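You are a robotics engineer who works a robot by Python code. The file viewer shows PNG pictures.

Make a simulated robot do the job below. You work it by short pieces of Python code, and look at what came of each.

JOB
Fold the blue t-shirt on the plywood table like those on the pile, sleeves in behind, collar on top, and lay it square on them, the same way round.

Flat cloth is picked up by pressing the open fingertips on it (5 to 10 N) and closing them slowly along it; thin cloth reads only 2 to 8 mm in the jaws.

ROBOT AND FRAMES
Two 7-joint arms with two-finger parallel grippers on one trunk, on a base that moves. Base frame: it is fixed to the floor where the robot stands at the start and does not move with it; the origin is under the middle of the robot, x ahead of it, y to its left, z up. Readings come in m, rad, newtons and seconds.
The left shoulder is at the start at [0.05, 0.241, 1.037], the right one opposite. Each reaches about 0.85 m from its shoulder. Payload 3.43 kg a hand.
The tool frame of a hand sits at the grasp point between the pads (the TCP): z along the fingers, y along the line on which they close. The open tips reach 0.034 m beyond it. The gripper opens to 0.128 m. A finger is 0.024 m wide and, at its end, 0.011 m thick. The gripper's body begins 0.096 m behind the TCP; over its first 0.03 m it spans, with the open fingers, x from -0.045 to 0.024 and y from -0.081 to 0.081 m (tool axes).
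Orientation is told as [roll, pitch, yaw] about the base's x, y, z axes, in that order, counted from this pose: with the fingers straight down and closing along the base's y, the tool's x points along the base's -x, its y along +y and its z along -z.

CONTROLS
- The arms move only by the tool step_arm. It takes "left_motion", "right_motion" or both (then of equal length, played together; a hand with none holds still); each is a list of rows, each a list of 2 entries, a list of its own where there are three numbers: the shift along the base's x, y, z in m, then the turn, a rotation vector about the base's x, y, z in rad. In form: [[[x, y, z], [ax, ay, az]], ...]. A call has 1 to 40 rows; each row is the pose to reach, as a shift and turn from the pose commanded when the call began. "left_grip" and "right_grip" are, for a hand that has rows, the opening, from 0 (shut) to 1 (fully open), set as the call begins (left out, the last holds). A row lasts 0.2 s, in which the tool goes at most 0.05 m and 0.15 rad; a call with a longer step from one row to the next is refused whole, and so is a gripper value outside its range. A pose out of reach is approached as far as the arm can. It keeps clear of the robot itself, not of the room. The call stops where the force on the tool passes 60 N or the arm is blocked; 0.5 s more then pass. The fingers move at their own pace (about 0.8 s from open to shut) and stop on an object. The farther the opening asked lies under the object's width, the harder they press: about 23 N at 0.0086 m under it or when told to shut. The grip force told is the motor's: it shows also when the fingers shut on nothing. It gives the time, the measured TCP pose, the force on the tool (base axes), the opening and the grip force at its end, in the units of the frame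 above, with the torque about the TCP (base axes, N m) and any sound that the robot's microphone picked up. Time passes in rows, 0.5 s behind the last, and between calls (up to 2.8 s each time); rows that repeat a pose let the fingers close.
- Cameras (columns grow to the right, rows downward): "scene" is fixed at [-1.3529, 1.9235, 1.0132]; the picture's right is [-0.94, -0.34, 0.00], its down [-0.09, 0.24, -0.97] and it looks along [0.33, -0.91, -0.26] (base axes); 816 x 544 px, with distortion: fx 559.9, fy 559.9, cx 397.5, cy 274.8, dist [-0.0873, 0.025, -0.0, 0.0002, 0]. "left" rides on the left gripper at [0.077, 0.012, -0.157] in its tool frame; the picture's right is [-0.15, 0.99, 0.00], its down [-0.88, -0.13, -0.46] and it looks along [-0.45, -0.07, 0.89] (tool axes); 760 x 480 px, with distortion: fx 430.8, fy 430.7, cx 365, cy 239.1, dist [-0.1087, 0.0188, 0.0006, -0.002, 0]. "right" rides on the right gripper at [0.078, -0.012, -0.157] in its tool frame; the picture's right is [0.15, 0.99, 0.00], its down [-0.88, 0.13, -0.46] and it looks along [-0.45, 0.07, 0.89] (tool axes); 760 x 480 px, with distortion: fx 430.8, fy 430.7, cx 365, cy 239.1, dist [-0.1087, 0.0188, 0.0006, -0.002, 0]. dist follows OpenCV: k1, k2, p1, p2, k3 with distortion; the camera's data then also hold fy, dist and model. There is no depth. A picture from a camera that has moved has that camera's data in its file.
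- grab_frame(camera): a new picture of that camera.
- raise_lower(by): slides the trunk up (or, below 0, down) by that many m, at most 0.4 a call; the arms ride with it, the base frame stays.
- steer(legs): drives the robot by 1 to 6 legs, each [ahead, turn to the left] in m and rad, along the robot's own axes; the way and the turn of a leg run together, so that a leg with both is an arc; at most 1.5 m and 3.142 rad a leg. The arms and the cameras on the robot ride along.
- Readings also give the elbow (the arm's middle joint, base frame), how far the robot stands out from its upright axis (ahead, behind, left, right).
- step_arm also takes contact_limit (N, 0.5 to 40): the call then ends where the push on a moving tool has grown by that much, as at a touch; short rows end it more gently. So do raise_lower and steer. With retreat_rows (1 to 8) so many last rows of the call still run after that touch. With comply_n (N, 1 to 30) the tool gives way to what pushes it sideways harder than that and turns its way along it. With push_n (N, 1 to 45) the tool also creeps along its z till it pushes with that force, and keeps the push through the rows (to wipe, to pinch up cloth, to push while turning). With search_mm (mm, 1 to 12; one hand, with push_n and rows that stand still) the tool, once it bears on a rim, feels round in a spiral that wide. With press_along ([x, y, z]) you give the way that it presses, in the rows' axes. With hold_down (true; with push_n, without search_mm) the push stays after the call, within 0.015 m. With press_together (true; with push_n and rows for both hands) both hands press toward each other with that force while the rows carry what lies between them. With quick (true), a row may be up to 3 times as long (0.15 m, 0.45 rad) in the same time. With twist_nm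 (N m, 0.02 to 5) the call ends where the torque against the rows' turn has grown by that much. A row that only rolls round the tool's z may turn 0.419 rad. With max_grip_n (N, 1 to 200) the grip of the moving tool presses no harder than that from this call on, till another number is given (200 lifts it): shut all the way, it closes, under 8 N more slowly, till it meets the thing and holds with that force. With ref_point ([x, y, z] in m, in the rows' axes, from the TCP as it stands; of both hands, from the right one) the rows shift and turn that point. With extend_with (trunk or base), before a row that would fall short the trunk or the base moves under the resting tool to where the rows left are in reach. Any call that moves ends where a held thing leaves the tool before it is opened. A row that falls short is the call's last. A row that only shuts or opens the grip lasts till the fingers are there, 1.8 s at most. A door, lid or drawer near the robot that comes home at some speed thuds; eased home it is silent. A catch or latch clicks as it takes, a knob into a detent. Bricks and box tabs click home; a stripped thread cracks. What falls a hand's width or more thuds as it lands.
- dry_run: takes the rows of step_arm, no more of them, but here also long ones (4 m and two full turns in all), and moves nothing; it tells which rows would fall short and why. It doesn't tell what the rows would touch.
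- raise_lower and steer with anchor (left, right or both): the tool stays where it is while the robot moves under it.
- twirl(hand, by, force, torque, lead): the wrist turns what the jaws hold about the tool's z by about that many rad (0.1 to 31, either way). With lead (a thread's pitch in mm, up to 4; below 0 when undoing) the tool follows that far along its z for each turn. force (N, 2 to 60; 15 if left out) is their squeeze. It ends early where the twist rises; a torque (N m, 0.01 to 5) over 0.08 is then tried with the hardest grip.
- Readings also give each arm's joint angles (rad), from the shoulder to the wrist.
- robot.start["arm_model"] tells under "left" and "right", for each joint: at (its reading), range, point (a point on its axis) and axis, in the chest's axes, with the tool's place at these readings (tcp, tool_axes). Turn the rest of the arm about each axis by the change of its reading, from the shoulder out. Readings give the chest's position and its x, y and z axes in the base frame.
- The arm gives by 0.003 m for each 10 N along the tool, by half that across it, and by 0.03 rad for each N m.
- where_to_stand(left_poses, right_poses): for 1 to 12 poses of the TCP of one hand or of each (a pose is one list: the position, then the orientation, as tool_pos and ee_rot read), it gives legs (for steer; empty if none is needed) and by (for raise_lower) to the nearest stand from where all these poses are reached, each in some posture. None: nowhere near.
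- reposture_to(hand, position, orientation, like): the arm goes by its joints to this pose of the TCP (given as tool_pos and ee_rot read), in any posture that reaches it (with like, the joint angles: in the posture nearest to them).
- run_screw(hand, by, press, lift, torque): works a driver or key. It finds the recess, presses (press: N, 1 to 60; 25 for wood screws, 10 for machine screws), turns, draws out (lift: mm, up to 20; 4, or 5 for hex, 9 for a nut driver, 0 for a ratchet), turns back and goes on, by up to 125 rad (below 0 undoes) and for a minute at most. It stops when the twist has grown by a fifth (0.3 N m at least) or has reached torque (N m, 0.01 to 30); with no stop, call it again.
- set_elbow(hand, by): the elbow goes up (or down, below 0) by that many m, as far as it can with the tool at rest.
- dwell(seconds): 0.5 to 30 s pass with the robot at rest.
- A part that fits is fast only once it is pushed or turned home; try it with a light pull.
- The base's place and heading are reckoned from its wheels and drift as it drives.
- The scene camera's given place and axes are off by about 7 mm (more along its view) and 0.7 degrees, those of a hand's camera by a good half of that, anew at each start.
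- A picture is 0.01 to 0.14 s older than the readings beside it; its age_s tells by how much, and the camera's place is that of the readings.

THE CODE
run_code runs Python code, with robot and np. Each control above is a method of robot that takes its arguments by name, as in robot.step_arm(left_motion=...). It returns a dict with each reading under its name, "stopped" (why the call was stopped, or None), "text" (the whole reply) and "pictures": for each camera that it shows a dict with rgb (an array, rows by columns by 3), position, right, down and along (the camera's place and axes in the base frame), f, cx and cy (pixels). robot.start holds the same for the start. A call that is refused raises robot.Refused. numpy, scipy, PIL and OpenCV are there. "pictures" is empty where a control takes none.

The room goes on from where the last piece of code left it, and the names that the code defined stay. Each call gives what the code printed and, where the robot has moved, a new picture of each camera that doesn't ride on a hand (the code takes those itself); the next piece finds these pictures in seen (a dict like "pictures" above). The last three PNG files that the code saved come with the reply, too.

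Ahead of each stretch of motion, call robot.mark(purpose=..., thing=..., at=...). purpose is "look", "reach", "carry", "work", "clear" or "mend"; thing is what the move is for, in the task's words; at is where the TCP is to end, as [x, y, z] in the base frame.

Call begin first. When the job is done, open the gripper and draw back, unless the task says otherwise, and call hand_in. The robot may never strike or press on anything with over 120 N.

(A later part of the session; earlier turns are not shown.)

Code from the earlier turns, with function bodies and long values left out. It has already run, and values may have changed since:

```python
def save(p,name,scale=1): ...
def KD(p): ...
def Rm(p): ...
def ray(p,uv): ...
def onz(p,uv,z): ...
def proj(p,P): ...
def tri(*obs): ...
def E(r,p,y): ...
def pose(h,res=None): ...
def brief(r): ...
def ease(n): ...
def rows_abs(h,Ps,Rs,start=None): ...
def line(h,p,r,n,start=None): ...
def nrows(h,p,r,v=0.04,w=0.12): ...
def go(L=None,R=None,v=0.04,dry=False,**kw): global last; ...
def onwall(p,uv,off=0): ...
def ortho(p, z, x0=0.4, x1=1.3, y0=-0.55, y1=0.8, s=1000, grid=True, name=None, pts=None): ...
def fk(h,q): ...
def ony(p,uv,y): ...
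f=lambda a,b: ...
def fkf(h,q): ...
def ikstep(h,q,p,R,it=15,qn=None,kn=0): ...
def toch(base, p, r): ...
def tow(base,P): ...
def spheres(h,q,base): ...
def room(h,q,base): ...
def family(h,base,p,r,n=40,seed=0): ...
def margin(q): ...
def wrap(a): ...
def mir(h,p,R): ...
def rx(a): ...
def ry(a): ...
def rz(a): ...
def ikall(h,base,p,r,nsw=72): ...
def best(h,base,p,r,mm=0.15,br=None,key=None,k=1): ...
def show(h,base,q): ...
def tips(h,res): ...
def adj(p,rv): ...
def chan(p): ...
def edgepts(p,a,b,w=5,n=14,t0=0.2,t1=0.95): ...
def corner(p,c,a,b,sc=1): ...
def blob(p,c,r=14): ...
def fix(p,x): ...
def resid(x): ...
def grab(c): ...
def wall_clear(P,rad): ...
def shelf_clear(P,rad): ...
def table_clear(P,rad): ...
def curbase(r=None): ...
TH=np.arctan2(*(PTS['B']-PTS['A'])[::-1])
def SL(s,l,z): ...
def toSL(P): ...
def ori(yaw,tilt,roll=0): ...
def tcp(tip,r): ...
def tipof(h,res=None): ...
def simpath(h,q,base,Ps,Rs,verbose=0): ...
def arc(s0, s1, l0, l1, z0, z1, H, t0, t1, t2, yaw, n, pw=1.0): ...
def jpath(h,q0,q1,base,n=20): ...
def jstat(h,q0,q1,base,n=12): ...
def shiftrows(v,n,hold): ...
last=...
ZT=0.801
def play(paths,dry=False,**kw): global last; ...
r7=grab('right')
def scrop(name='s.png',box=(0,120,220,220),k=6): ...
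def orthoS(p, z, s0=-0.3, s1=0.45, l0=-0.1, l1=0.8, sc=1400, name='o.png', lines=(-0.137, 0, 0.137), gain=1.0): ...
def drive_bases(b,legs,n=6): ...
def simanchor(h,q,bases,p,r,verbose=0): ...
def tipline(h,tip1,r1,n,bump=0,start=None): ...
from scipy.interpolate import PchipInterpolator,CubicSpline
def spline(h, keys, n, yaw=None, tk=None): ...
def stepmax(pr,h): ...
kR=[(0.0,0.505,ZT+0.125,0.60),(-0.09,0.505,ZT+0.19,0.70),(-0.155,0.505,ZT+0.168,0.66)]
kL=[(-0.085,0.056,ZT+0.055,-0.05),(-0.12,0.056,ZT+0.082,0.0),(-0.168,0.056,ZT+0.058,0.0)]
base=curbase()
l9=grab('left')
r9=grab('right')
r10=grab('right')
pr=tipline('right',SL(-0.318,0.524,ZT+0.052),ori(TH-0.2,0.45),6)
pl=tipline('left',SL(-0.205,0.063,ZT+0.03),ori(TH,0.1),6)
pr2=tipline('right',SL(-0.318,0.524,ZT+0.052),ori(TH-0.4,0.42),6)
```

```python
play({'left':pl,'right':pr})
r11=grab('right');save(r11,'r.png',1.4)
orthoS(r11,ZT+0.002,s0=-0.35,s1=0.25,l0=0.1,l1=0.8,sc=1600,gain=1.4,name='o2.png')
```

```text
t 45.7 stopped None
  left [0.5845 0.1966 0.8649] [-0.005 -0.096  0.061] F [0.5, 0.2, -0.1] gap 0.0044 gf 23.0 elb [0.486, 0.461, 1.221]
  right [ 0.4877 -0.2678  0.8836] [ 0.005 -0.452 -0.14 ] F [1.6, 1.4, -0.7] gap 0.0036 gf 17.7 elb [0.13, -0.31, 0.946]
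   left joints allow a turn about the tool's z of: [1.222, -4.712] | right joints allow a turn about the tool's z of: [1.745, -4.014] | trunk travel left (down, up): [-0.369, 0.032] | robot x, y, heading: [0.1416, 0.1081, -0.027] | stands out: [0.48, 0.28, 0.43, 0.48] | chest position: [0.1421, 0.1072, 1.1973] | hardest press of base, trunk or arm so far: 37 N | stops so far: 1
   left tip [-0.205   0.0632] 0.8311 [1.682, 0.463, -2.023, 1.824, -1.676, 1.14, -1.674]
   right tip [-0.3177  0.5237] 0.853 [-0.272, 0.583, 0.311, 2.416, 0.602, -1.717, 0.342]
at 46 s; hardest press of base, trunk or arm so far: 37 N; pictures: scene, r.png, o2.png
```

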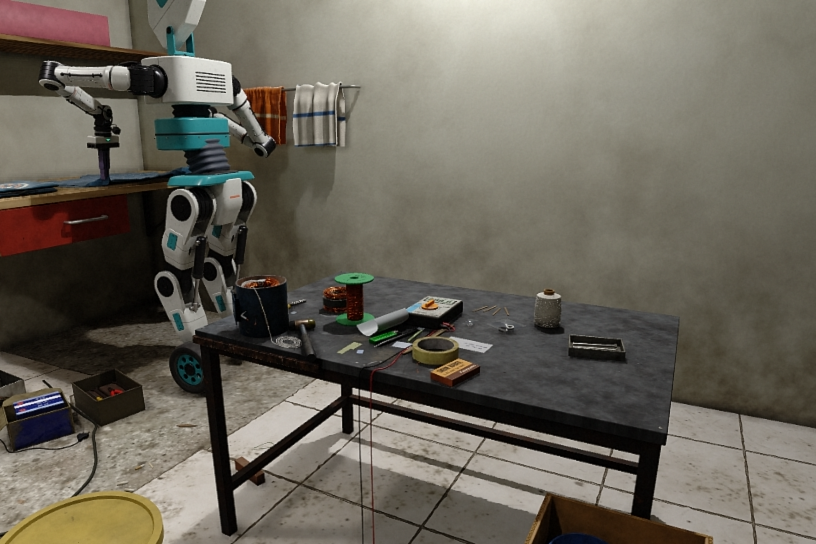

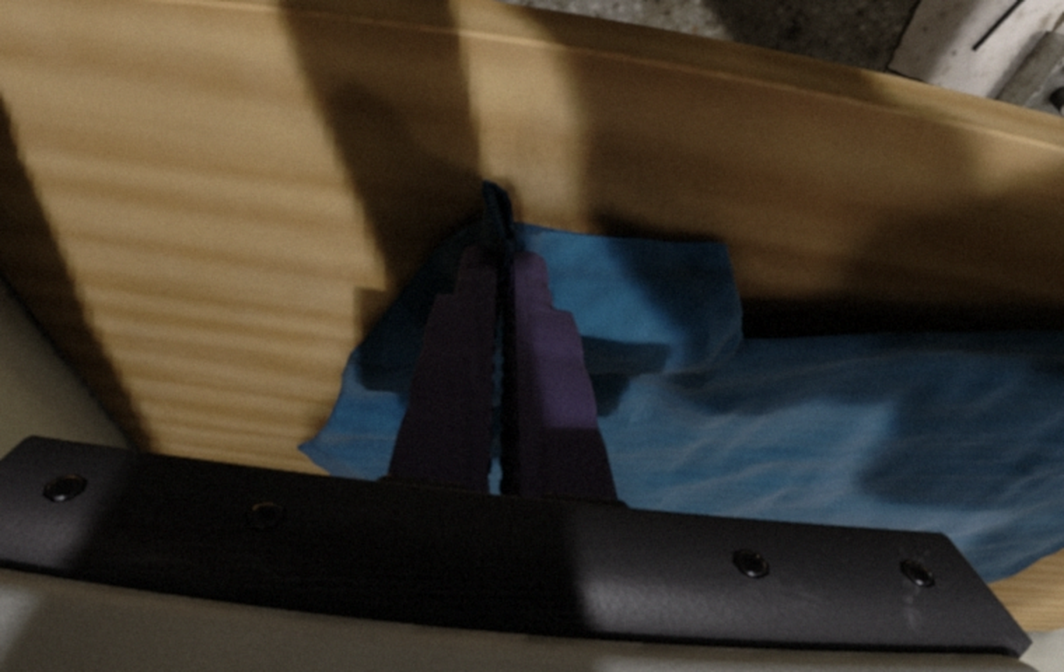

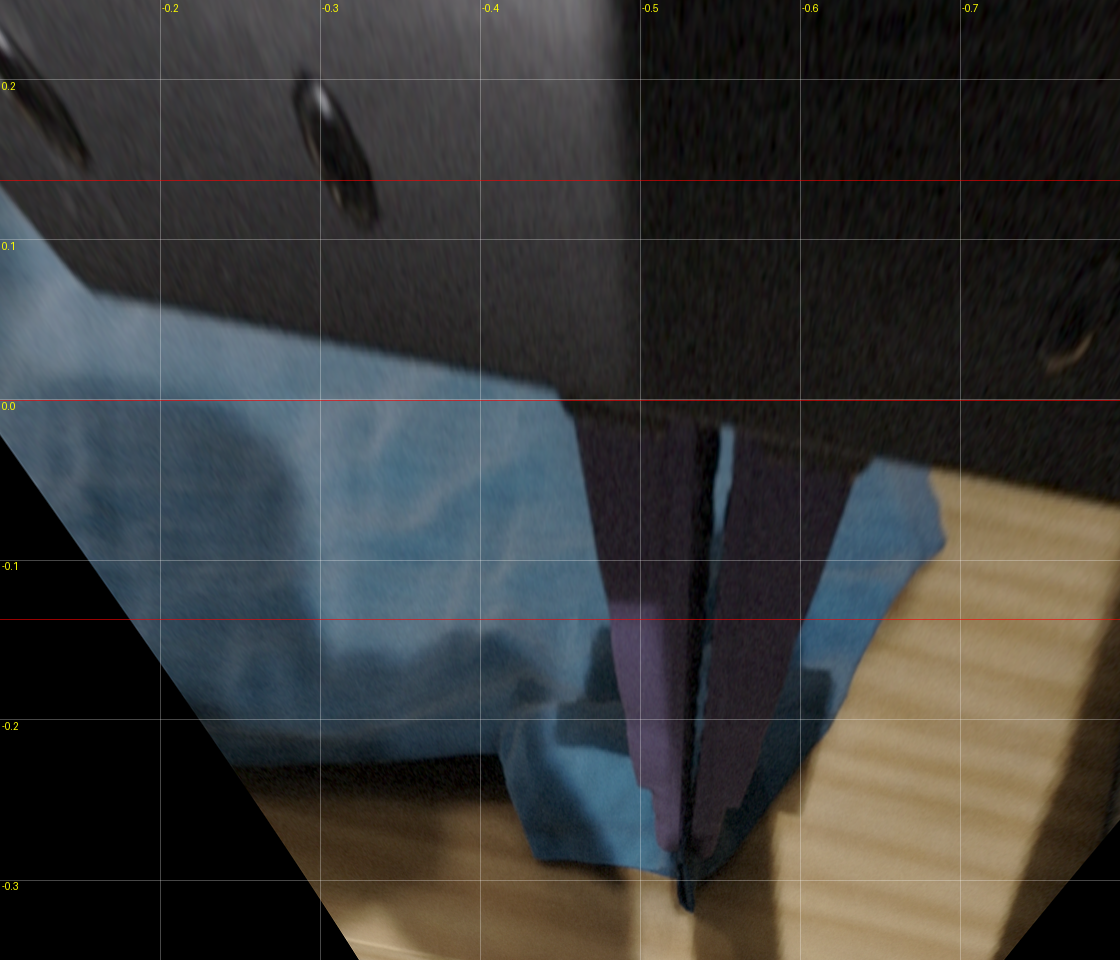

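```python
def spline(h,keys,n,tk=None):
    # keys: (s,l,z,tilt[,yaw]) of the fingertips; begins at the present pose
    t0=tipof(h);s0,l0=toSL(t0)[0];e=last[h+'_ee_rot']
    K=np.array([[s0,l0,t0[2],-e[1],e[2]]]+[list(k_)+[TH]*(5-len(k_)) for k_ in keys])
    tt=np.linspace(0,1,len(K)) if tk is None else tk
    c=CubicSpline(tt,K,bc_type='clamped');Ps=[];Rs=[]
    for u in np.arange(1,n+1)/n:
        s,l,z,t,y=c(u);r=ori(y,t);Ps.append(tcp(SL(s,l,z),r));Rs.append(r)
    return Ps,Rs
pr=spline('right',[(-0.255,0.524,ZT+0.10,0.58,TH-0.15),(-0.15,0.524,ZT+0.128,0.60,TH-0.08),(-0.06,0.524,ZT+0.085,0.45),(-0.012,0.524,ZT+0.028,0.30)],16)
pl=spline('left',[(-0.188,0.061,ZT+0.046,0.0),(-0.16,0.06,ZT+0.054,-0.1),(-0.138,0.06,ZT+0.048,-0.2),(-0.126,0.06,ZT+0.04,-0.28)],16)
print(stepmax(pr,'right'));simpath('right',last['right_joint angles'],base,*pr,verbose=3);simpath('left',last['left_joint angles'],base,*pl)
robot.mark(purpose='work',thing='fold the near side and sleeve of the blue t-shirt in',at=list(map(float,pr[0][-1])))
play({'left':pl,'right':pr})
l12=grab('left');r12=grab('right');save(l12,'l.png',1.4)
orthoS(l12,ZT+0.005,s0=-0.3,s1=0.1,l0=-0.1,l1=0.4,sc=2200,gain=1.4,name='o1.png')
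orthoS(r12,ZT+0.005,s0=-0.2,s1=0.3,l0=0.2,l1=0.8,sc=1800,gain=1.4,name='o2.png')
```

```text
(np.float64(0.028), 0.053)
right maxerr 0.0000 minmargin 0.10 wall 0.024 shelf 0.263 table 0.094
     [-0.26  0.59  0.3   2.42  0.59 -1.72  0.35] [0.    0.096 0.027 0.483 0.117] [ 0.13 -0.31  0.95]
     [-0.06  0.63  0.23  2.36  0.61 -1.71  0.34] [0.    0.154 0.024 0.442 0.155] [ 0.18 -0.32  0.95]
     [ 0.26  0.65  0.05  2.13  0.62 -1.7   0.31] [0.    0.309 0.031 0.371 0.168] [ 0.26 -0.33  0.96]
     [ 0.54  0.6  -0.14  1.78  0.62 -1.65  0.19] [0.    0.352 0.055 0.301 0.144] [ 0.33 -0.31  0.99]
     [ 0.78  0.48 -0.3   1.29  0.58 -1.57  0.04] [0.    0.436 0.096 0.264 0.128] [ 0.39 -0.28  1.01]
     [ 0.95  0.38 -0.37  0.9   0.54 -1.47 -0.05] [0.    0.536 0.132 0.266 0.094] [ 0.43 -0.25  1.04]
     [ 0.95  0.38 -0.37  0.9   0.54 -1.47 -0.05] [0.    0.536 0.132 0.266 0.094] [ 0.43 -0.25  1.04]
left maxerr 0.0000 minmargin 0.50 wall 0.601 shelf 0.278 table 0.101
t 49.8 stopped None
  left [0.6757 0.2049 0.8738] [0.004 0.272 0.059] F [-0.2, 1.9, -2.0] gap 0.0044 gf 23.7 elb [0.507, 0.382, 1.1781]
  right [ 0.7974 -0.2531  0.8615] [-0.002 -0.304  0.059] F [0.9, -1.6, 2.1] gap 0.0036 gf 18.0 elb [0.43, -0.249, 1.043]
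   left joints allow a turn about the tool's z of: [0.524, -5.585] | right joints allow a turn about the tool's z of: [3.491, -3.142] | trunk travel left (down, up): [-0.369, 0.032] | robot x, y, heading: [0.1415, 0.1081, -0.027] | stands out: [0.69, 0.28, 0.36, 0.41] | chest position: [0.1421, 0.1071, 1.1973] | hardest press of base, trunk or arm so far: 37 N | stops so far: 1
   left tip [-0.1258  0.06  ] 0.8411 [1.527, 0.202, -1.873, 0.902, -1.222, 1.503, -2.403]
   right tip [-0.0121  0.5246] 0.8291 [0.948, 0.377, -0.365, 0.908, 0.538, -1.473, -0.049]
at 50 s; hardest press of base, trunk or arm so far: 37 N; pictures: scene, l.png, o1.png, o2.png
```

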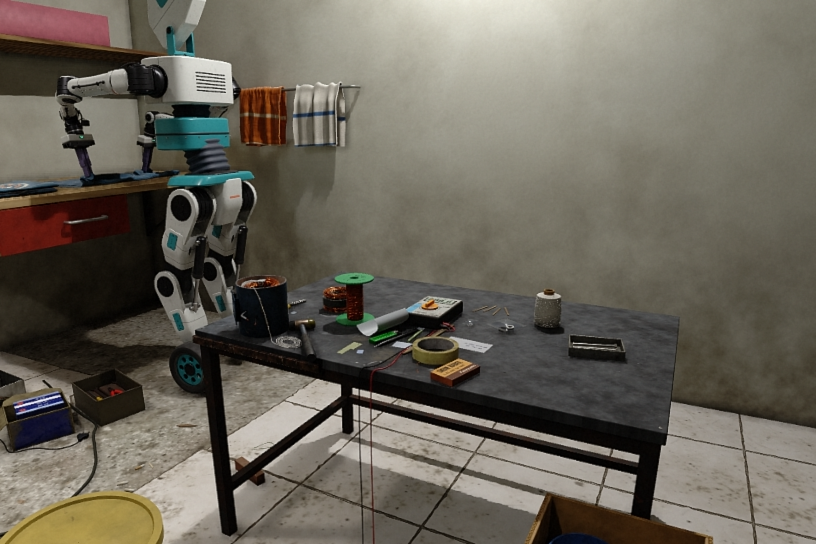

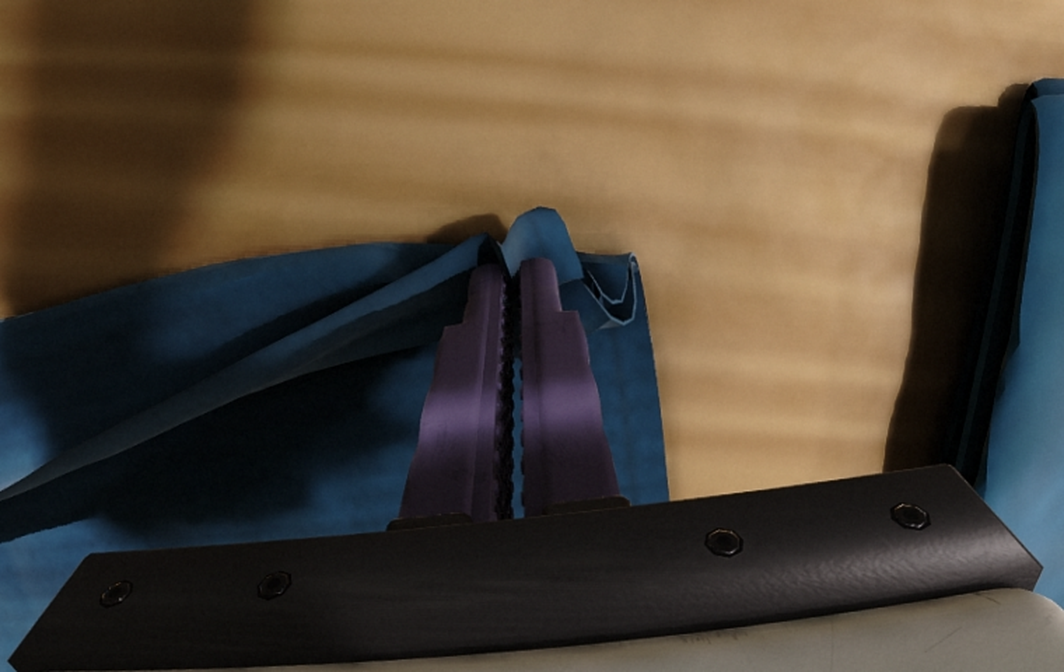

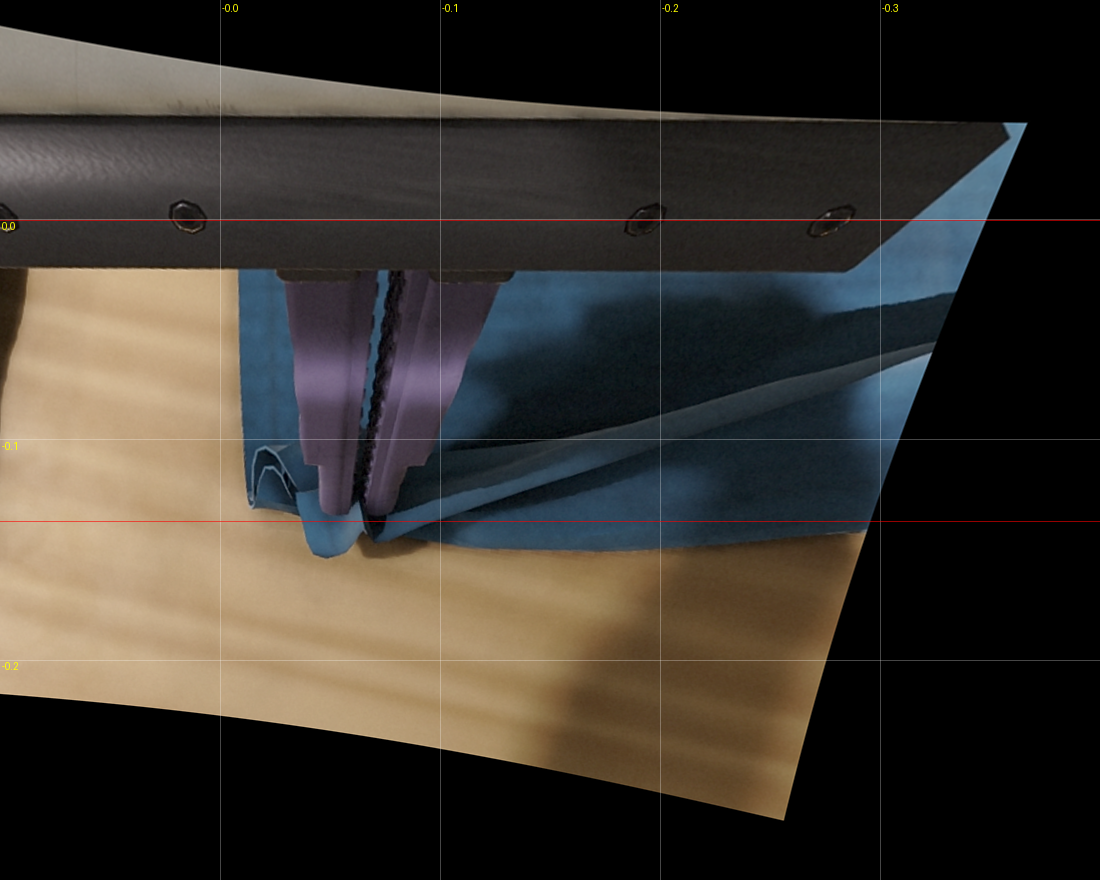

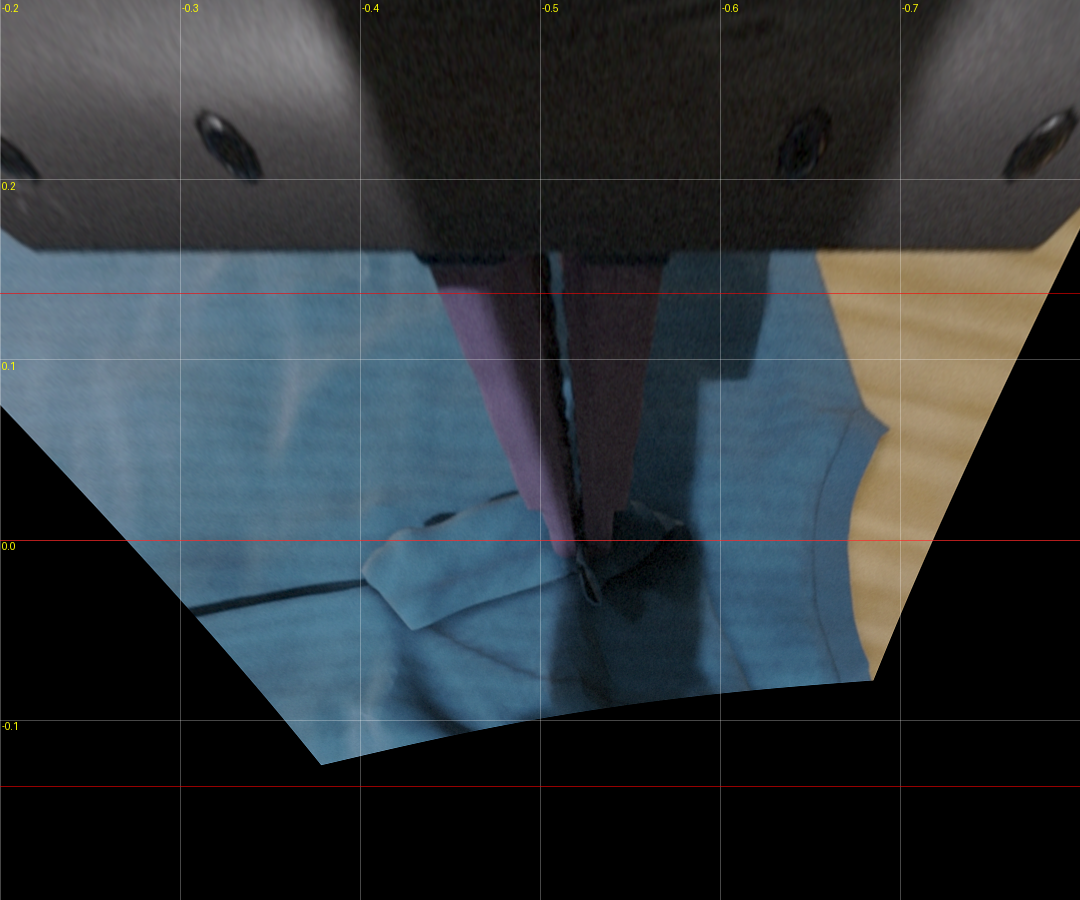

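```python
brief(last)
for legs in([[0.13,-0.28],[0.125,0.31]],[[0.125,-0.15],[0.125,0.18]]):
  B=drive_bases(curbase(),legs);print(np.round(B[-1],3))
  qs={h:simanchor(h,last[h+'_joint angles'],B,*pose(h)) for h in('left','right')}
  for t in(-0.9,-1.05): simpath('left',qs['left'],B[-1],*tipline('left',SL(-0.085,0.055,ZT+0.026),ori(TH,t),10,bump=0.005),verbose=20)
  for t in(0,-0.3,-0.6): simpath('right',qs['right'],B[-1],*tipline('right',SL(0.02,0.52,ZT+0.028),ori(TH,t),10),verbose=20)
```

```text
t 49.8 stopped None
  left [0.6757 0.2049 0.8738] [0.004 0.272 0.059] F [-0.2, 1.9, -2.0] gap 0.0044 gf 23.7 elb [0.507, 0.382, 1.1781]
  right [ 0.7974 -0.2531  0.8615] [-0.002 -0.304  0.059] F [0.9, -1.6, 2.1] gap 0.0036 gf 18.0 elb [0.43, -0.249, 1.043]
   left joints allow a turn about the tool's z of: [0.524, -5.585] | right joints allow a turn about the tool's z of: [3.491, -3.142] | trunk travel left (down, up): [-0.369, 0.032] | robot x, y, heading: [0.1415, 0.1081, -0.027] | stands out: [0.69, 0.28, 0.36, 0.41] | chest position: [0.1421, 0.1071, 1.1973] | hardest press of base, trunk or arm so far: 37 N | stops so far: 1
[0.393 0.067 0.003 1.197]
left anchor maxerr 0.0000 minmargin 0.37 wall 0.674 shelf 0.237 table 0.107 [ 1.63  0.67 -1.99  2.14 -1.45  1.25 -1.69] [0.7  0.49 1.2 ]
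right anchor maxerr 0.0000 minmargin 0.20 wall 0.044 shelf 0.267 table 0.079 [ 0.06  0.65 -0.04  2.19  0.65 -1.8   0.35] [ 0.48 -0.36  0.95]
left maxerr 0.0000 minmargin 0.29 wall 0.679 shelf 0.238 table 0.060
     [ 1.62  0.66 -1.98  2.09 -1.4   1.27 -1.74] [0.    0.42  0.679 0.238 0.106] [0.7  0.49 1.2 ]
     [ 1.37  0.4  -1.93  1.21 -0.92  1.71 -2.35] [0.    0.293 0.694 0.255 0.06 ] [0.73 0.41 1.13]
left maxerr 0.0000 minmargin 0.14 wall 0.680 shelf 0.238 table 0.049
     [ 1.62  0.66 -1.98  2.08 -1.39  1.27 -1.75] [0.    0.43  0.68  0.238 0.105] [0.7  0.49 1.2 ]
     [ 1.3   0.3  -1.94  0.97 -0.86  1.87 -2.45] [0.    0.139 0.694 0.269 0.049] [0.73 0.38 1.11]
right maxerr 0.0000 minmargin 0.00 wall 0.050 shelf 0.233 table 0.082
     [ 0.09  0.65 -0.06  2.17  0.66 -1.82  0.35] [0.    0.183 0.05  0.263 0.082] [ 0.49 -0.36  0.95]
     [ 0.5   0.64 -0.34  1.79  0.81 -2.01  0.39] [0.    0.    0.129 0.233 0.098] [ 0.58 -0.35  0.98]
right maxerr 0.0000 minmargin 0.00 wall 0.054 shelf 0.234 table 0.083
     [ 0.11  0.65 -0.07  2.15  0.66 -1.85  0.35] [0.    0.162 0.054 0.26  0.083] [ 0.49 -0.36  0.95]
     [ 0.88  0.69 -0.8   1.4   1.13 -2.01  0.44] [0.    0.    0.132 0.245 0.094] [ 0.64 -0.36  1.05]
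right maxerr 0.0000 minmargin 0.00 wall 0.058 shelf 0.233 table 0.082
     [ 0.13  0.64 -0.08  2.14  0.67 -1.87  0.35] [0.    0.142 0.058 0.257 0.083] [ 0.5  -0.36  0.95]
     [ 1.19  0.53 -1.29  0.87  1.43 -2.01  0.29] [0.    0.    0.187 0.237 0.082] [ 0.7  -0.31  1.1 ]
[0.391 0.084 0.003 1.197]
left anchor maxerr 0.0000 minmargin 0.40 wall 0.674 shelf 0.230 table 0.107 [ 1.63  0.61 -1.98  2.11 -1.44  1.24 -1.66] [0.7  0.49 1.21]
right anchor maxerr 0.0000 minmargin 0.23 wall 0.048 shelf 0.267 table 0.086 [ 0.04  0.68 -0.    2.16  0.69 -1.77  0.32] [ 0.47 -0.35  0.96]
left maxerr 0.0000 minmargin 0.29 wall 0.679 shelf 0.232 table 0.060
     [ 1.62  0.61 -1.97  2.06 -1.39  1.26 -1.72] [0.    0.449 0.679 0.232 0.106] [0.7  0.49 1.2 ]
     [ 1.36  0.35 -1.92  1.18 -0.91  1.72 -2.34] [0.    0.292 0.711 0.257 0.06 ] [0.73 0.42 1.13]
left maxerr 0.0000 minmargin 0.13 wall 0.680 shelf 0.232 table 0.049
     [ 1.62  0.6  -1.97  2.05 -1.38  1.26 -1.73] [0.    0.458 0.68  0.232 0.105] [0.71 0.49 1.2 ]
     [ 1.29  0.25 -1.93  0.94 -0.85  1.87 -2.44] [0.    0.135 0.711 0.271 0.049] [0.73 0.38 1.11]
right maxerr 0.0000 minmargin 0.00 wall 0.053 shelf 0.233 table 0.088
     [ 0.08  0.68 -0.02  2.14  0.69 -1.8   0.32] [0.    0.21  0.053 0.263 0.088] [ 0.48 -0.35  0.96]
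     [ 0.49  0.65 -0.3   1.76  0.79 -2.01  0.33] [0.    0.    0.136 0.233 0.098] [ 0.58 -0.34  0.99]
right maxerr 0.0000 minmargin 0.00 wall 0.056 shelf 0.234 table 0.089
     [ 0.1   0.68 -0.03  2.13  0.7  -1.82  0.32] [0.    0.19  0.056 0.26  0.089] [ 0.49 -0.35  0.96]
     [ 0.87  0.7  -0.78  1.37  1.12 -2.01  0.39] [0.    0.    0.144 0.245 0.094] [ 0.64 -0.35  1.05]
right maxerr 0.0000 minmargin 0.00 wall 0.060 shelf 0.233 table 0.082
     [ 0.12  0.68 -0.04  2.11  0.71 -1.84  0.32] [0.    0.17  0.06  0.257 0.09 ] [ 0.49 -0.35  0.96]
     [ 1.2   0.54 -1.29  0.83  1.41 -2.01  0.23] [0.    0.    0.2   0.238 0.082] [ 0.7 -0.3  1.1]
at 50 s; hardest press of base, trunk or arm so far: 37 N; pictures: none, as the robot has not moved
```

```python
robot.mark(purpose='work',thing='fold the near side of the blue t-shirt in (step up to the table, hands still)',at=list(map(float,last['left_tool_pos'])))
last=robot.steer(legs=[[0.13,-0.28],[0.125,0.31]],anchor='both');brief(last)
for h in('left','right'):print(h,toSL(tipof(h)),tipof(h)[2],last[h+'_joint angles'])
l13=grab('left');r13=grab('right')
orthoS(l13,ZT+0.005,s0=-0.3,s1=0.1,l0=-0.1,l1=0.4,sc=2200,gain=1.4,name='o1.png')
orthoS(r13,ZT+0.005,s0=-0.2,s1=0.3,l0=0.2,l1=0.8,sc=1800,gain=1.4,name='o2.png')
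```

```text
t 59.1 stopped stopped in leg 2: the robot was blocked (trunk on something outside, ahead, 0.61 m up); the commanded pose is now the measured one
  left [0.6794 0.2074 0.8741] [0.005 0.271 0.075] F [-0.4, 1.2, -2.4] gap 0.0044 gf 22.9 elb [0.678, 0.485, 1.207]
  right [ 0.8086 -0.2499  0.8615] [-0.004 -0.305  0.075] F [0.6, 0.1, 0.6] gap 0.0036 gf 17.4 elb [0.483, -0.334, 0.95]
   the trunk leant on something, up to 59 N | trunk travel left (down, up): [-0.369, 0.032] | robot x, y, heading: [0.3491, 0.0671, -0.102] | stands out: [0.51, 0.28, 0.52, 0.46] | chest position: [0.3527, 0.0669, 1.198] | hardest press of base, trunk or arm so far: 52 N | stops so far: 2 | stopped in leg 2: the robot was blocked (trunk on something outside, ahead, 0.61 m up); the commanded pose is now the measured one
left [[-0.122   0.0578]] 0.8413412842632118 [1.644, 0.787, -1.997, 2.082, -1.428, 1.26, -1.752]
right [[-0.0007  0.522 ]] 0.8290694630587225 [0.375, 0.506, -0.26, 1.915, 0.571, -1.801, 0.243]
at 60 s; hardest press of base, trunk or arm so far: 52 N; pictures: scene, o1.png, o2.png
```

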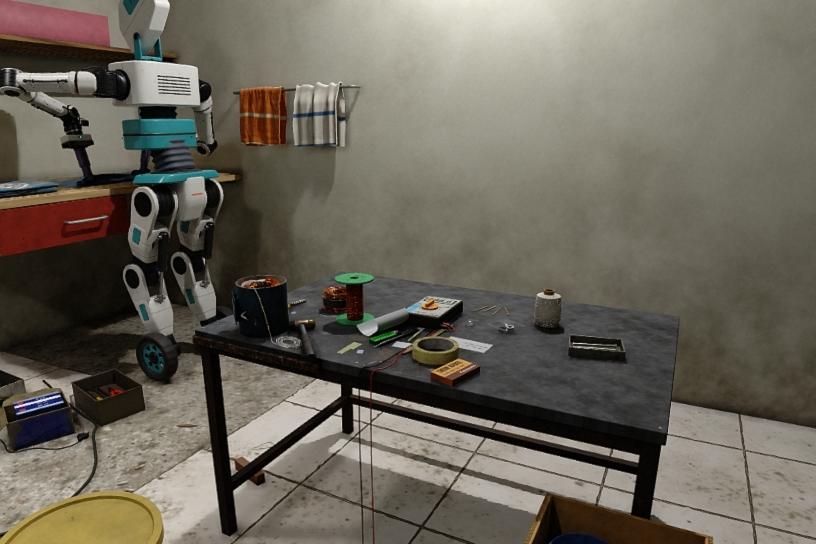

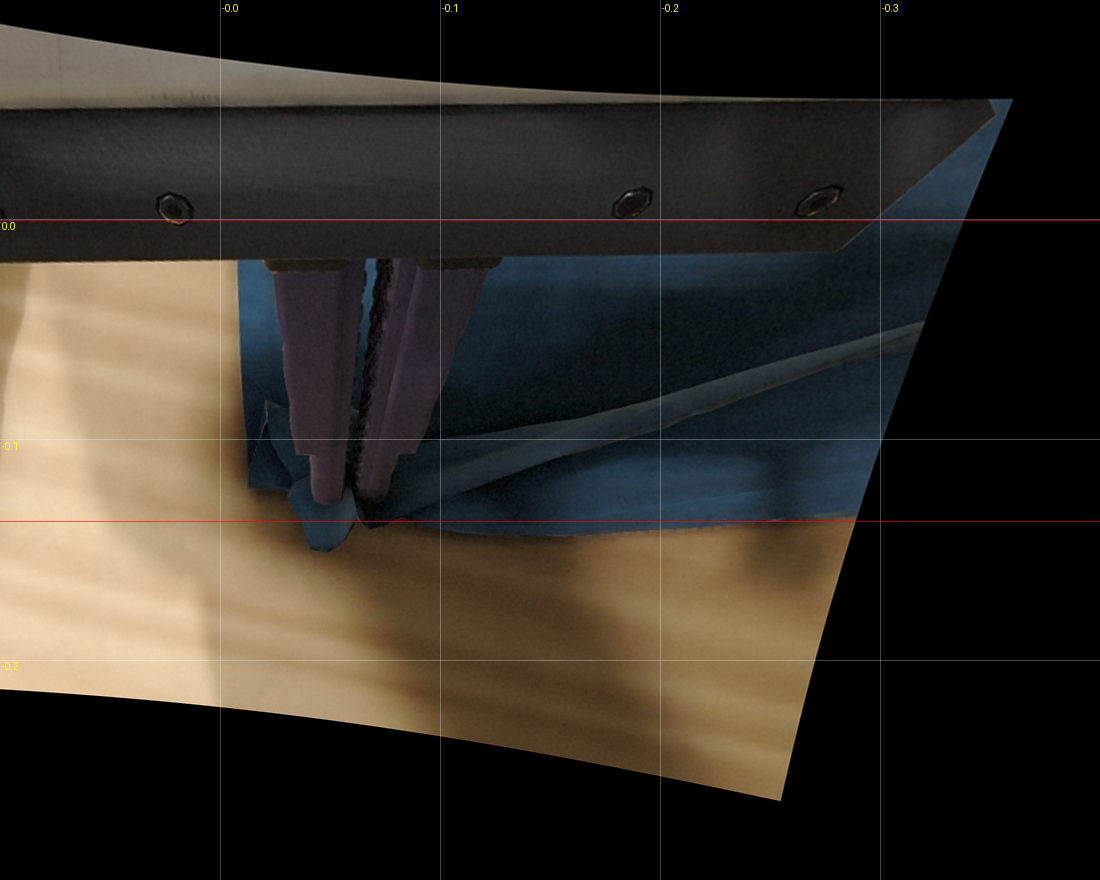

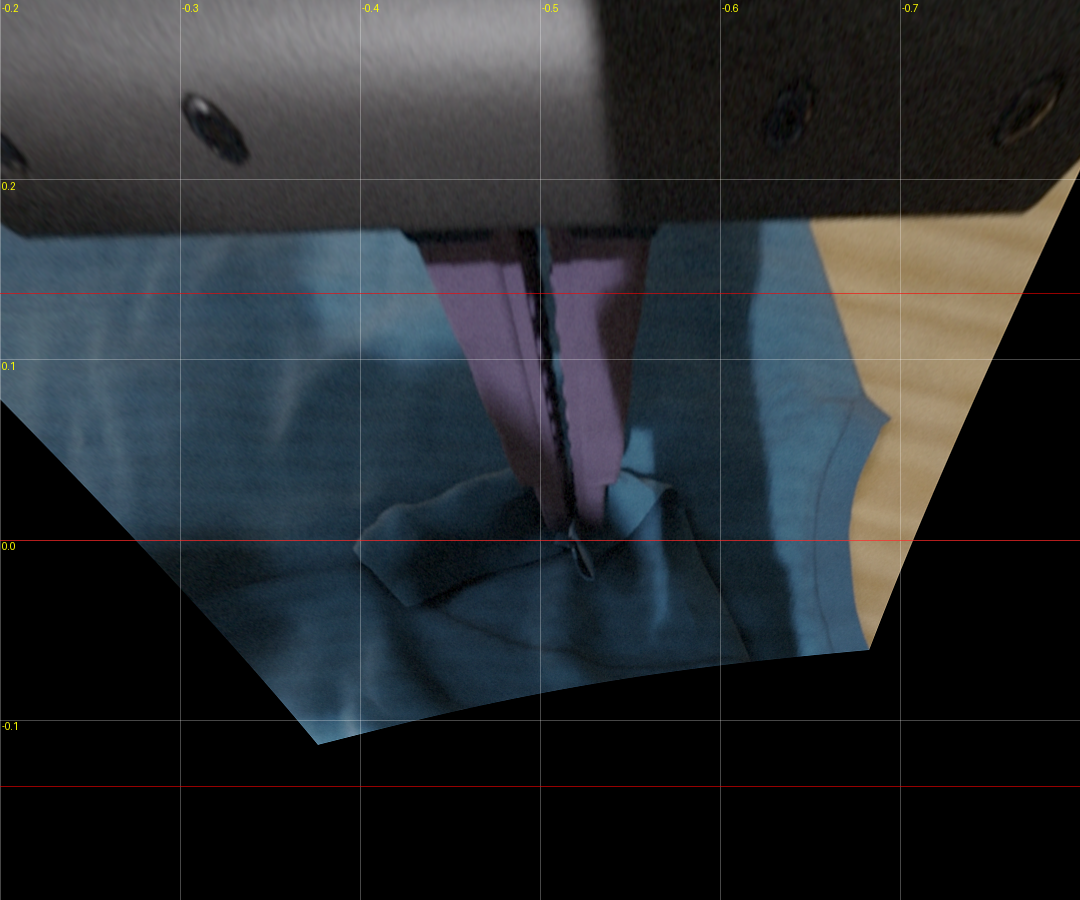

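```python
scrop('s.png',box=(40,150,240,300),k=6)
base=curbase()
pl=tipline('left',SL(-0.088,0.052,ZT+0.027),ori(TH,-0.95),11,bump=0.002)
pr=tipline('right',SL(0.010,0.520,ZT+0.028),ori(TH,-0.25),11)
simpath('left',last['left_joint angles'],base,*pl,verbose=20);simpath('right',last['right_joint angles'],base,*pr,verbose=3)
play({'left':pl,'right':pr},dry=True)
```

```text
left maxerr 0.0000 minmargin 0.22 wall 0.684 shelf 0.249 table 0.058
     [ 1.64  0.78 -1.99  2.04 -1.38  1.28 -1.8 ] [0.    0.475 0.684 0.251 0.105] [0.68 0.48 1.2 ]
     [ 1.35  0.45 -1.94  1.07 -0.88  1.79 -2.44] [0.    0.221 0.686 0.263 0.058] [0.72 0.39 1.13]
right maxerr 0.0000 minmargin 0.00 wall 0.076 shelf 0.233 table 0.083
     [ 0.41  0.49 -0.28  1.88  0.58 -1.83  0.24] [0.    0.177 0.076 0.258 0.083] [ 0.49 -0.33  0.95]
     [ 0.55  0.45 -0.33  1.71  0.6  -1.95  0.23] [0.    0.053 0.11  0.24  0.097] [ 0.53 -0.32  0.97]
     [ 0.75  0.46 -0.51  1.46  0.74 -2.01  0.27] [0.    0.001 0.139 0.234 0.098] [ 0.57 -0.33  1.  ]
     [ 0.93  0.44 -0.71  1.21  0.89 -2.01  0.28] [0.    0.    0.159 0.239 0.096] [ 0.6  -0.32  1.04]
     [ 0.96  0.43 -0.74  1.15  0.91 -2.01  0.27] [0.    0.    0.163 0.241 0.095] [ 0.61 -0.32  1.05]
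every row is in reach
at 60 s; hardest press of base, trunk or arm so far: 52 N; pictures: scene, s.png
```

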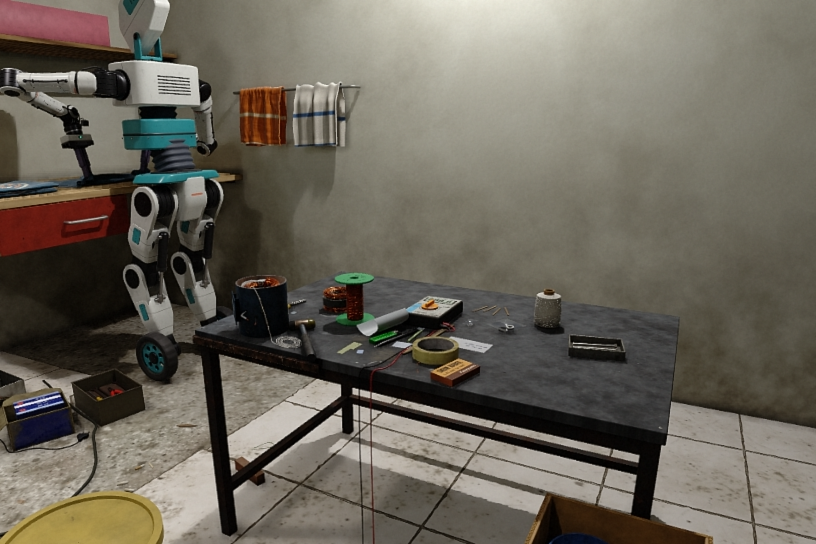

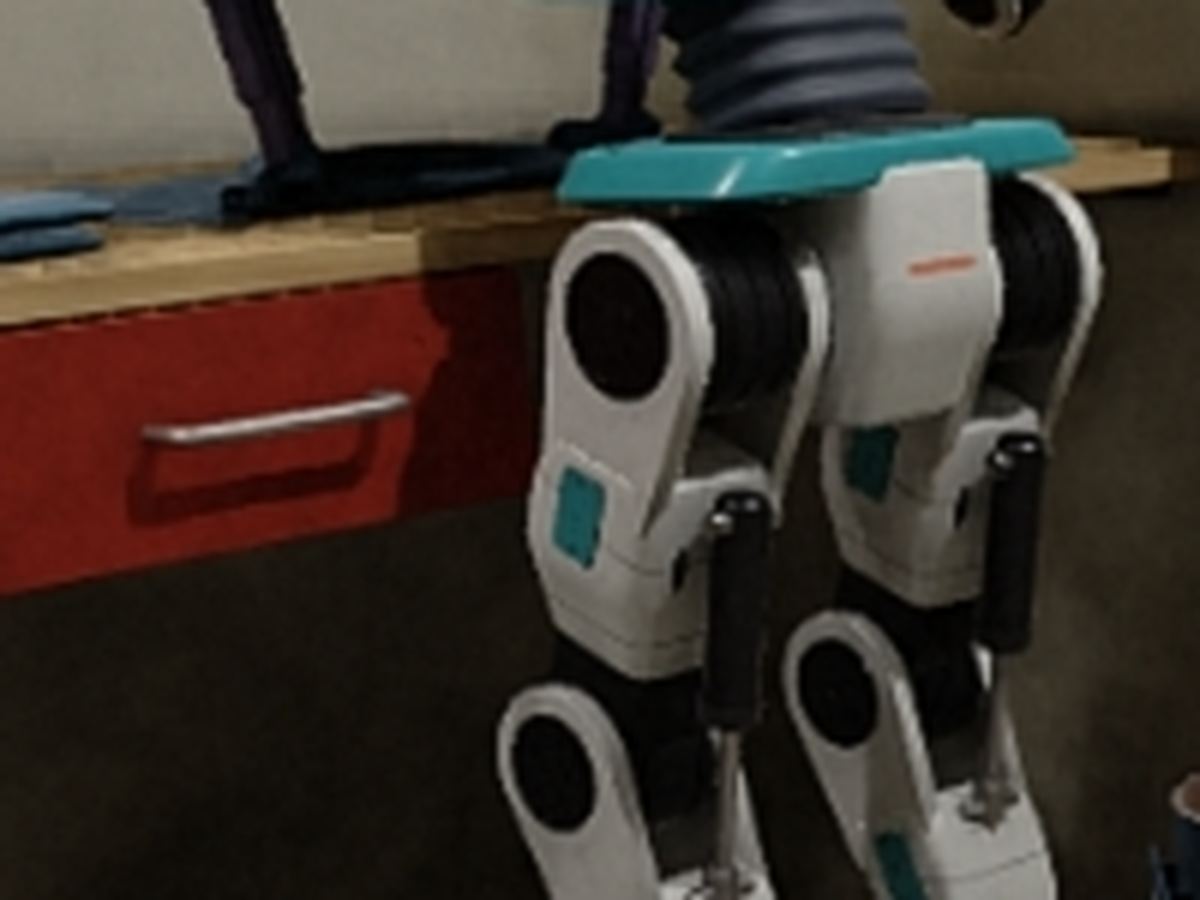

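```python
robot.mark(purpose='work',thing='lay the near side of the blue t-shirt down on its back',at=list(map(float,pl[0][-1])))
play({'left':pl,'right':pr})
l14=grab('left');r14=grab('right');save(l14,'l.png',1.4)
orthoS(l14,ZT+0.005,s0=-0.3,s1=0.1,l0=-0.1,l1=0.4,sc=2200,gain=1.6,name='o1.png')
orthoS(r14,ZT+0.005,s0=-0.25,s1=0.2,l0=0.2,l1=0.8,sc=1800,gain=1.6,name='o2.png')
```

```text
t 62.3 stopped None
  left [0.732  0.2174 0.8476] [0.003 0.948 0.066] F [-3.6, 3.2, -2.0] gap 0.0044 gf 23.2 elb [0.715, 0.394, 1.127]
  right [ 0.8396 -0.2442  0.8616] [-0.009  0.25   0.059] F [-0.2, -0.6, 0.1] gap 0.0036 gf 17.8 elb [0.611, -0.318, 1.045]
   left joints allow a turn about the tool's z of: [0.524, -5.585] | right joints allow a turn about the tool's z of: [2.618, -3.316] | the trunk leant on something, up to 8 N | trunk travel left (down, up): [-0.369, 0.032] | robot x, y, heading: [0.3496, 0.0672, -0.098] | stands out: [0.62, 0.28, 0.43, 0.43] | chest position: [0.3539, 0.0675, 1.1987] | hardest press of base, trunk or arm so far: 52 N | stops so far: 2
   left tip [-0.0874  0.0511] 0.8278 [1.342, 0.45, -1.923, 1.07, -0.895, 1.791, -2.429]
   right tip [0.012  0.5184] 0.8287 [0.956, 0.435, -0.745, 1.162, 0.904, -2.007, 0.281]
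at 62 s; hardest press of base, trunk or arm so far: 52 N; pictures: scene, l.png, o1.png, o2.png
```

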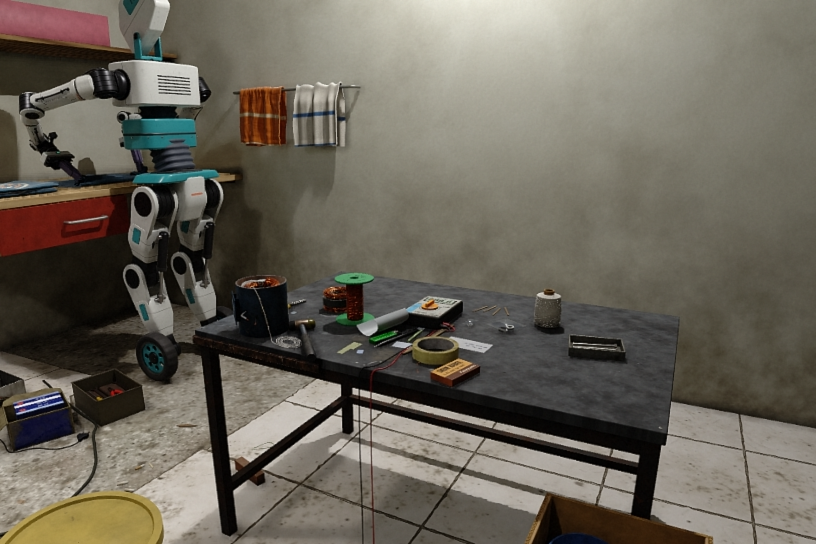

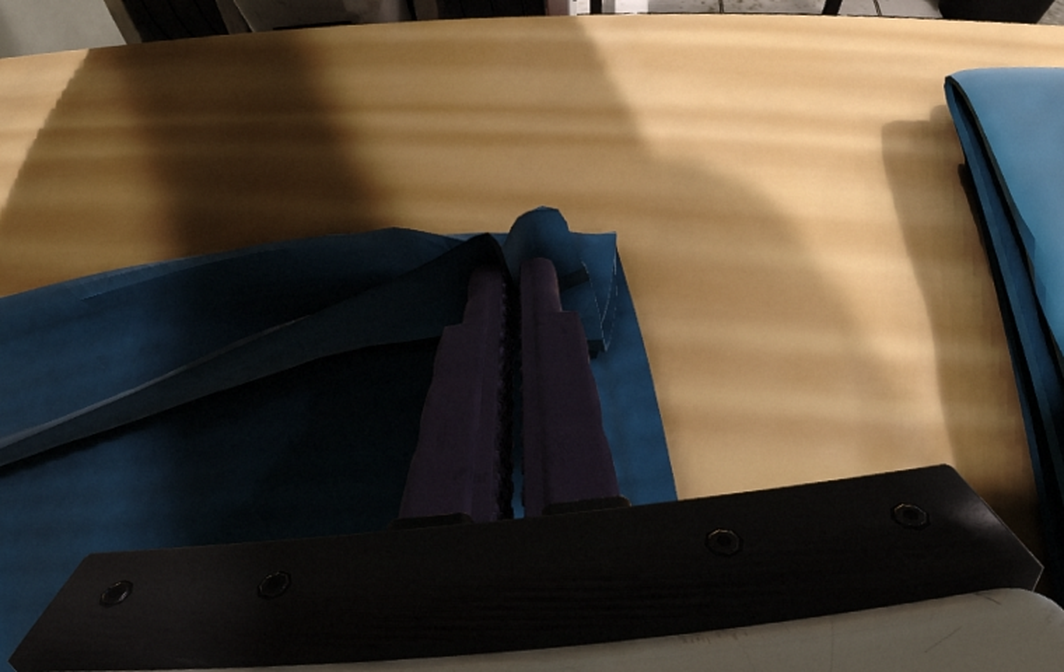

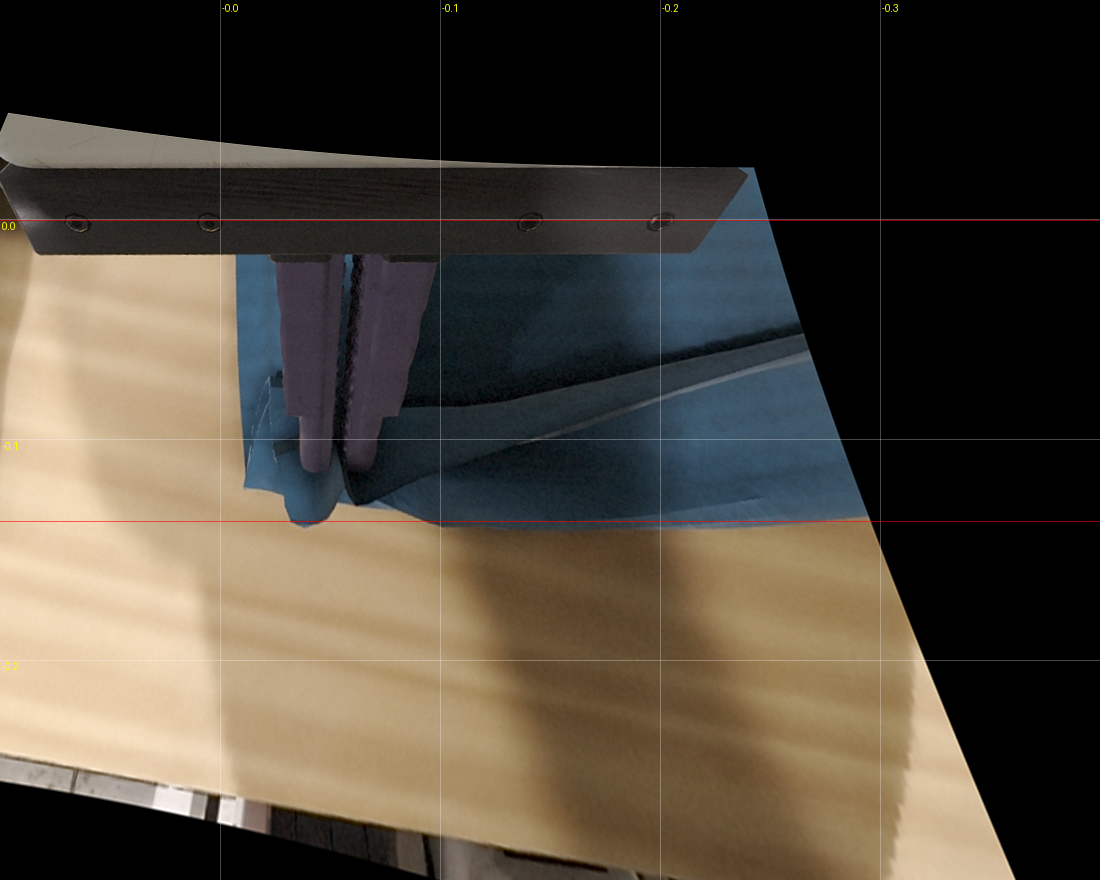

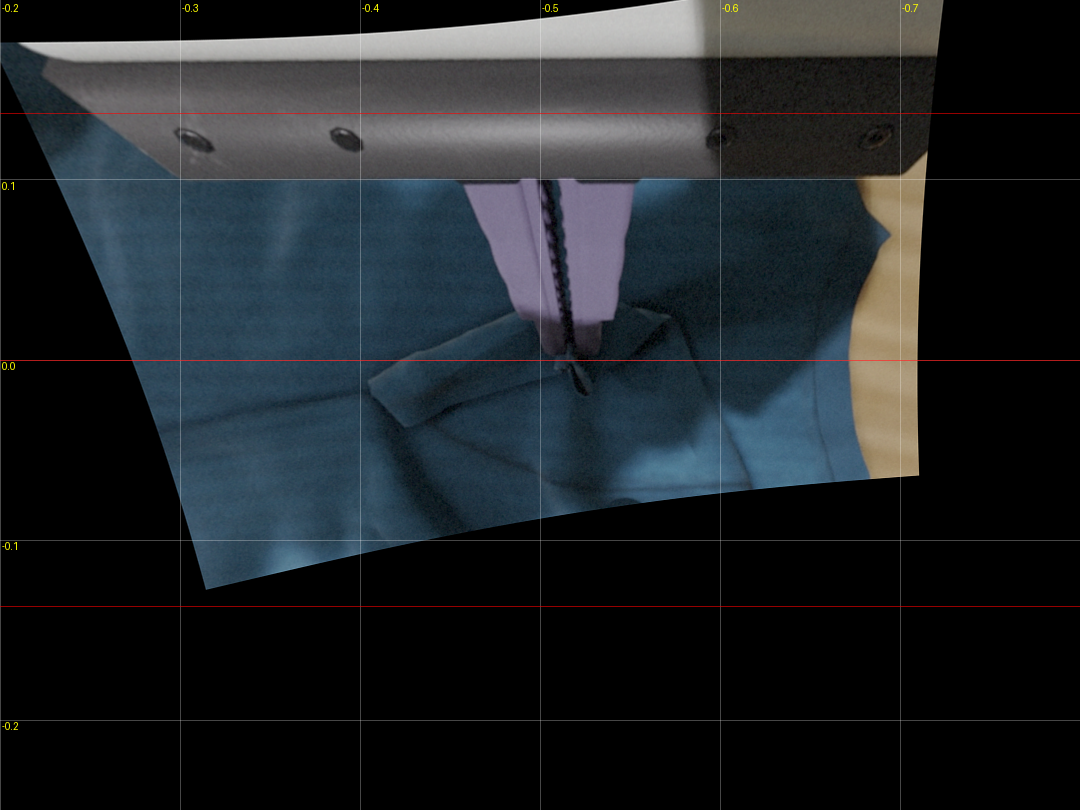

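```python
pl=spline('left',[(-0.080,0.050,ZT+0.028,-0.95),(-0.04,0.050,ZT+0.045,-0.9),(-0.015,0.06,ZT+0.095,-0.7),(-0.01,0.08,ZT+0.15,-0.48)],11)
pr=spline('right',[(0.017,0.519,ZT+0.029,-0.25),(0.045,0.519,ZT+0.05,-0.22),(0.02,0.515,ZT+0.105,-0.15),(-0.03,0.50,ZT+0.15,-0.1)],11)
print(stepmax(pl,'left'),stepmax(pr,'right'))
simpath('left',last['left_joint angles'],base,*pl,verbose=20);simpath('right',last['right_joint angles'],base,*pr,verbose=3)
play({'left':pl,'right':pr},dry=True)
```

```text
(np.float64(0.03), 0.107) (np.float64(0.034), 0.028)
left maxerr 0.0000 minmargin 0.12 wall 0.686 shelf 0.141 table 0.057
     [ 1.34  0.46 -1.92  1.07 -0.89  1.79 -2.43] [0.    0.215 0.686 0.266 0.057] [0.71 0.39 1.13]
     [ 1.74  0.56 -1.85  1.4  -1.    1.68 -2.18] [0.    0.328 0.686 0.141 0.209] [0.71 0.42 1.24]
right maxerr 0.0000 minmargin 0.00 wall 0.088 shelf 0.115 table 0.095
     [ 0.97  0.42 -0.75  1.14  0.91 -2.    0.27] [0.    0.003 0.165 0.242 0.095] [ 0.61 -0.32  1.05]
     [ 1.03  0.38 -0.76  1.04  0.89 -1.98  0.23] [0.    0.025 0.177 0.234 0.102] [ 0.62 -0.31  1.06]
     [ 1.09  0.43 -0.8   1.13  0.98 -2.01  0.29] [0.    0.001 0.167 0.189 0.145] [ 0.63 -0.32  1.08]
     [ 1.18  0.7  -0.96  1.6   1.34 -2.01  0.62] [0.    0.    0.095 0.122 0.211] [ 0.59 -0.39  1.11]
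     [ 1.2   0.73 -0.97  1.66  1.38 -2.01  0.67] [0.    0.    0.088 0.115 0.22 ] [ 0.59 -0.39  1.12]
every row is in reach
at 62 s; hardest press of base, trunk or arm so far: 52 N; pictures: scene
```

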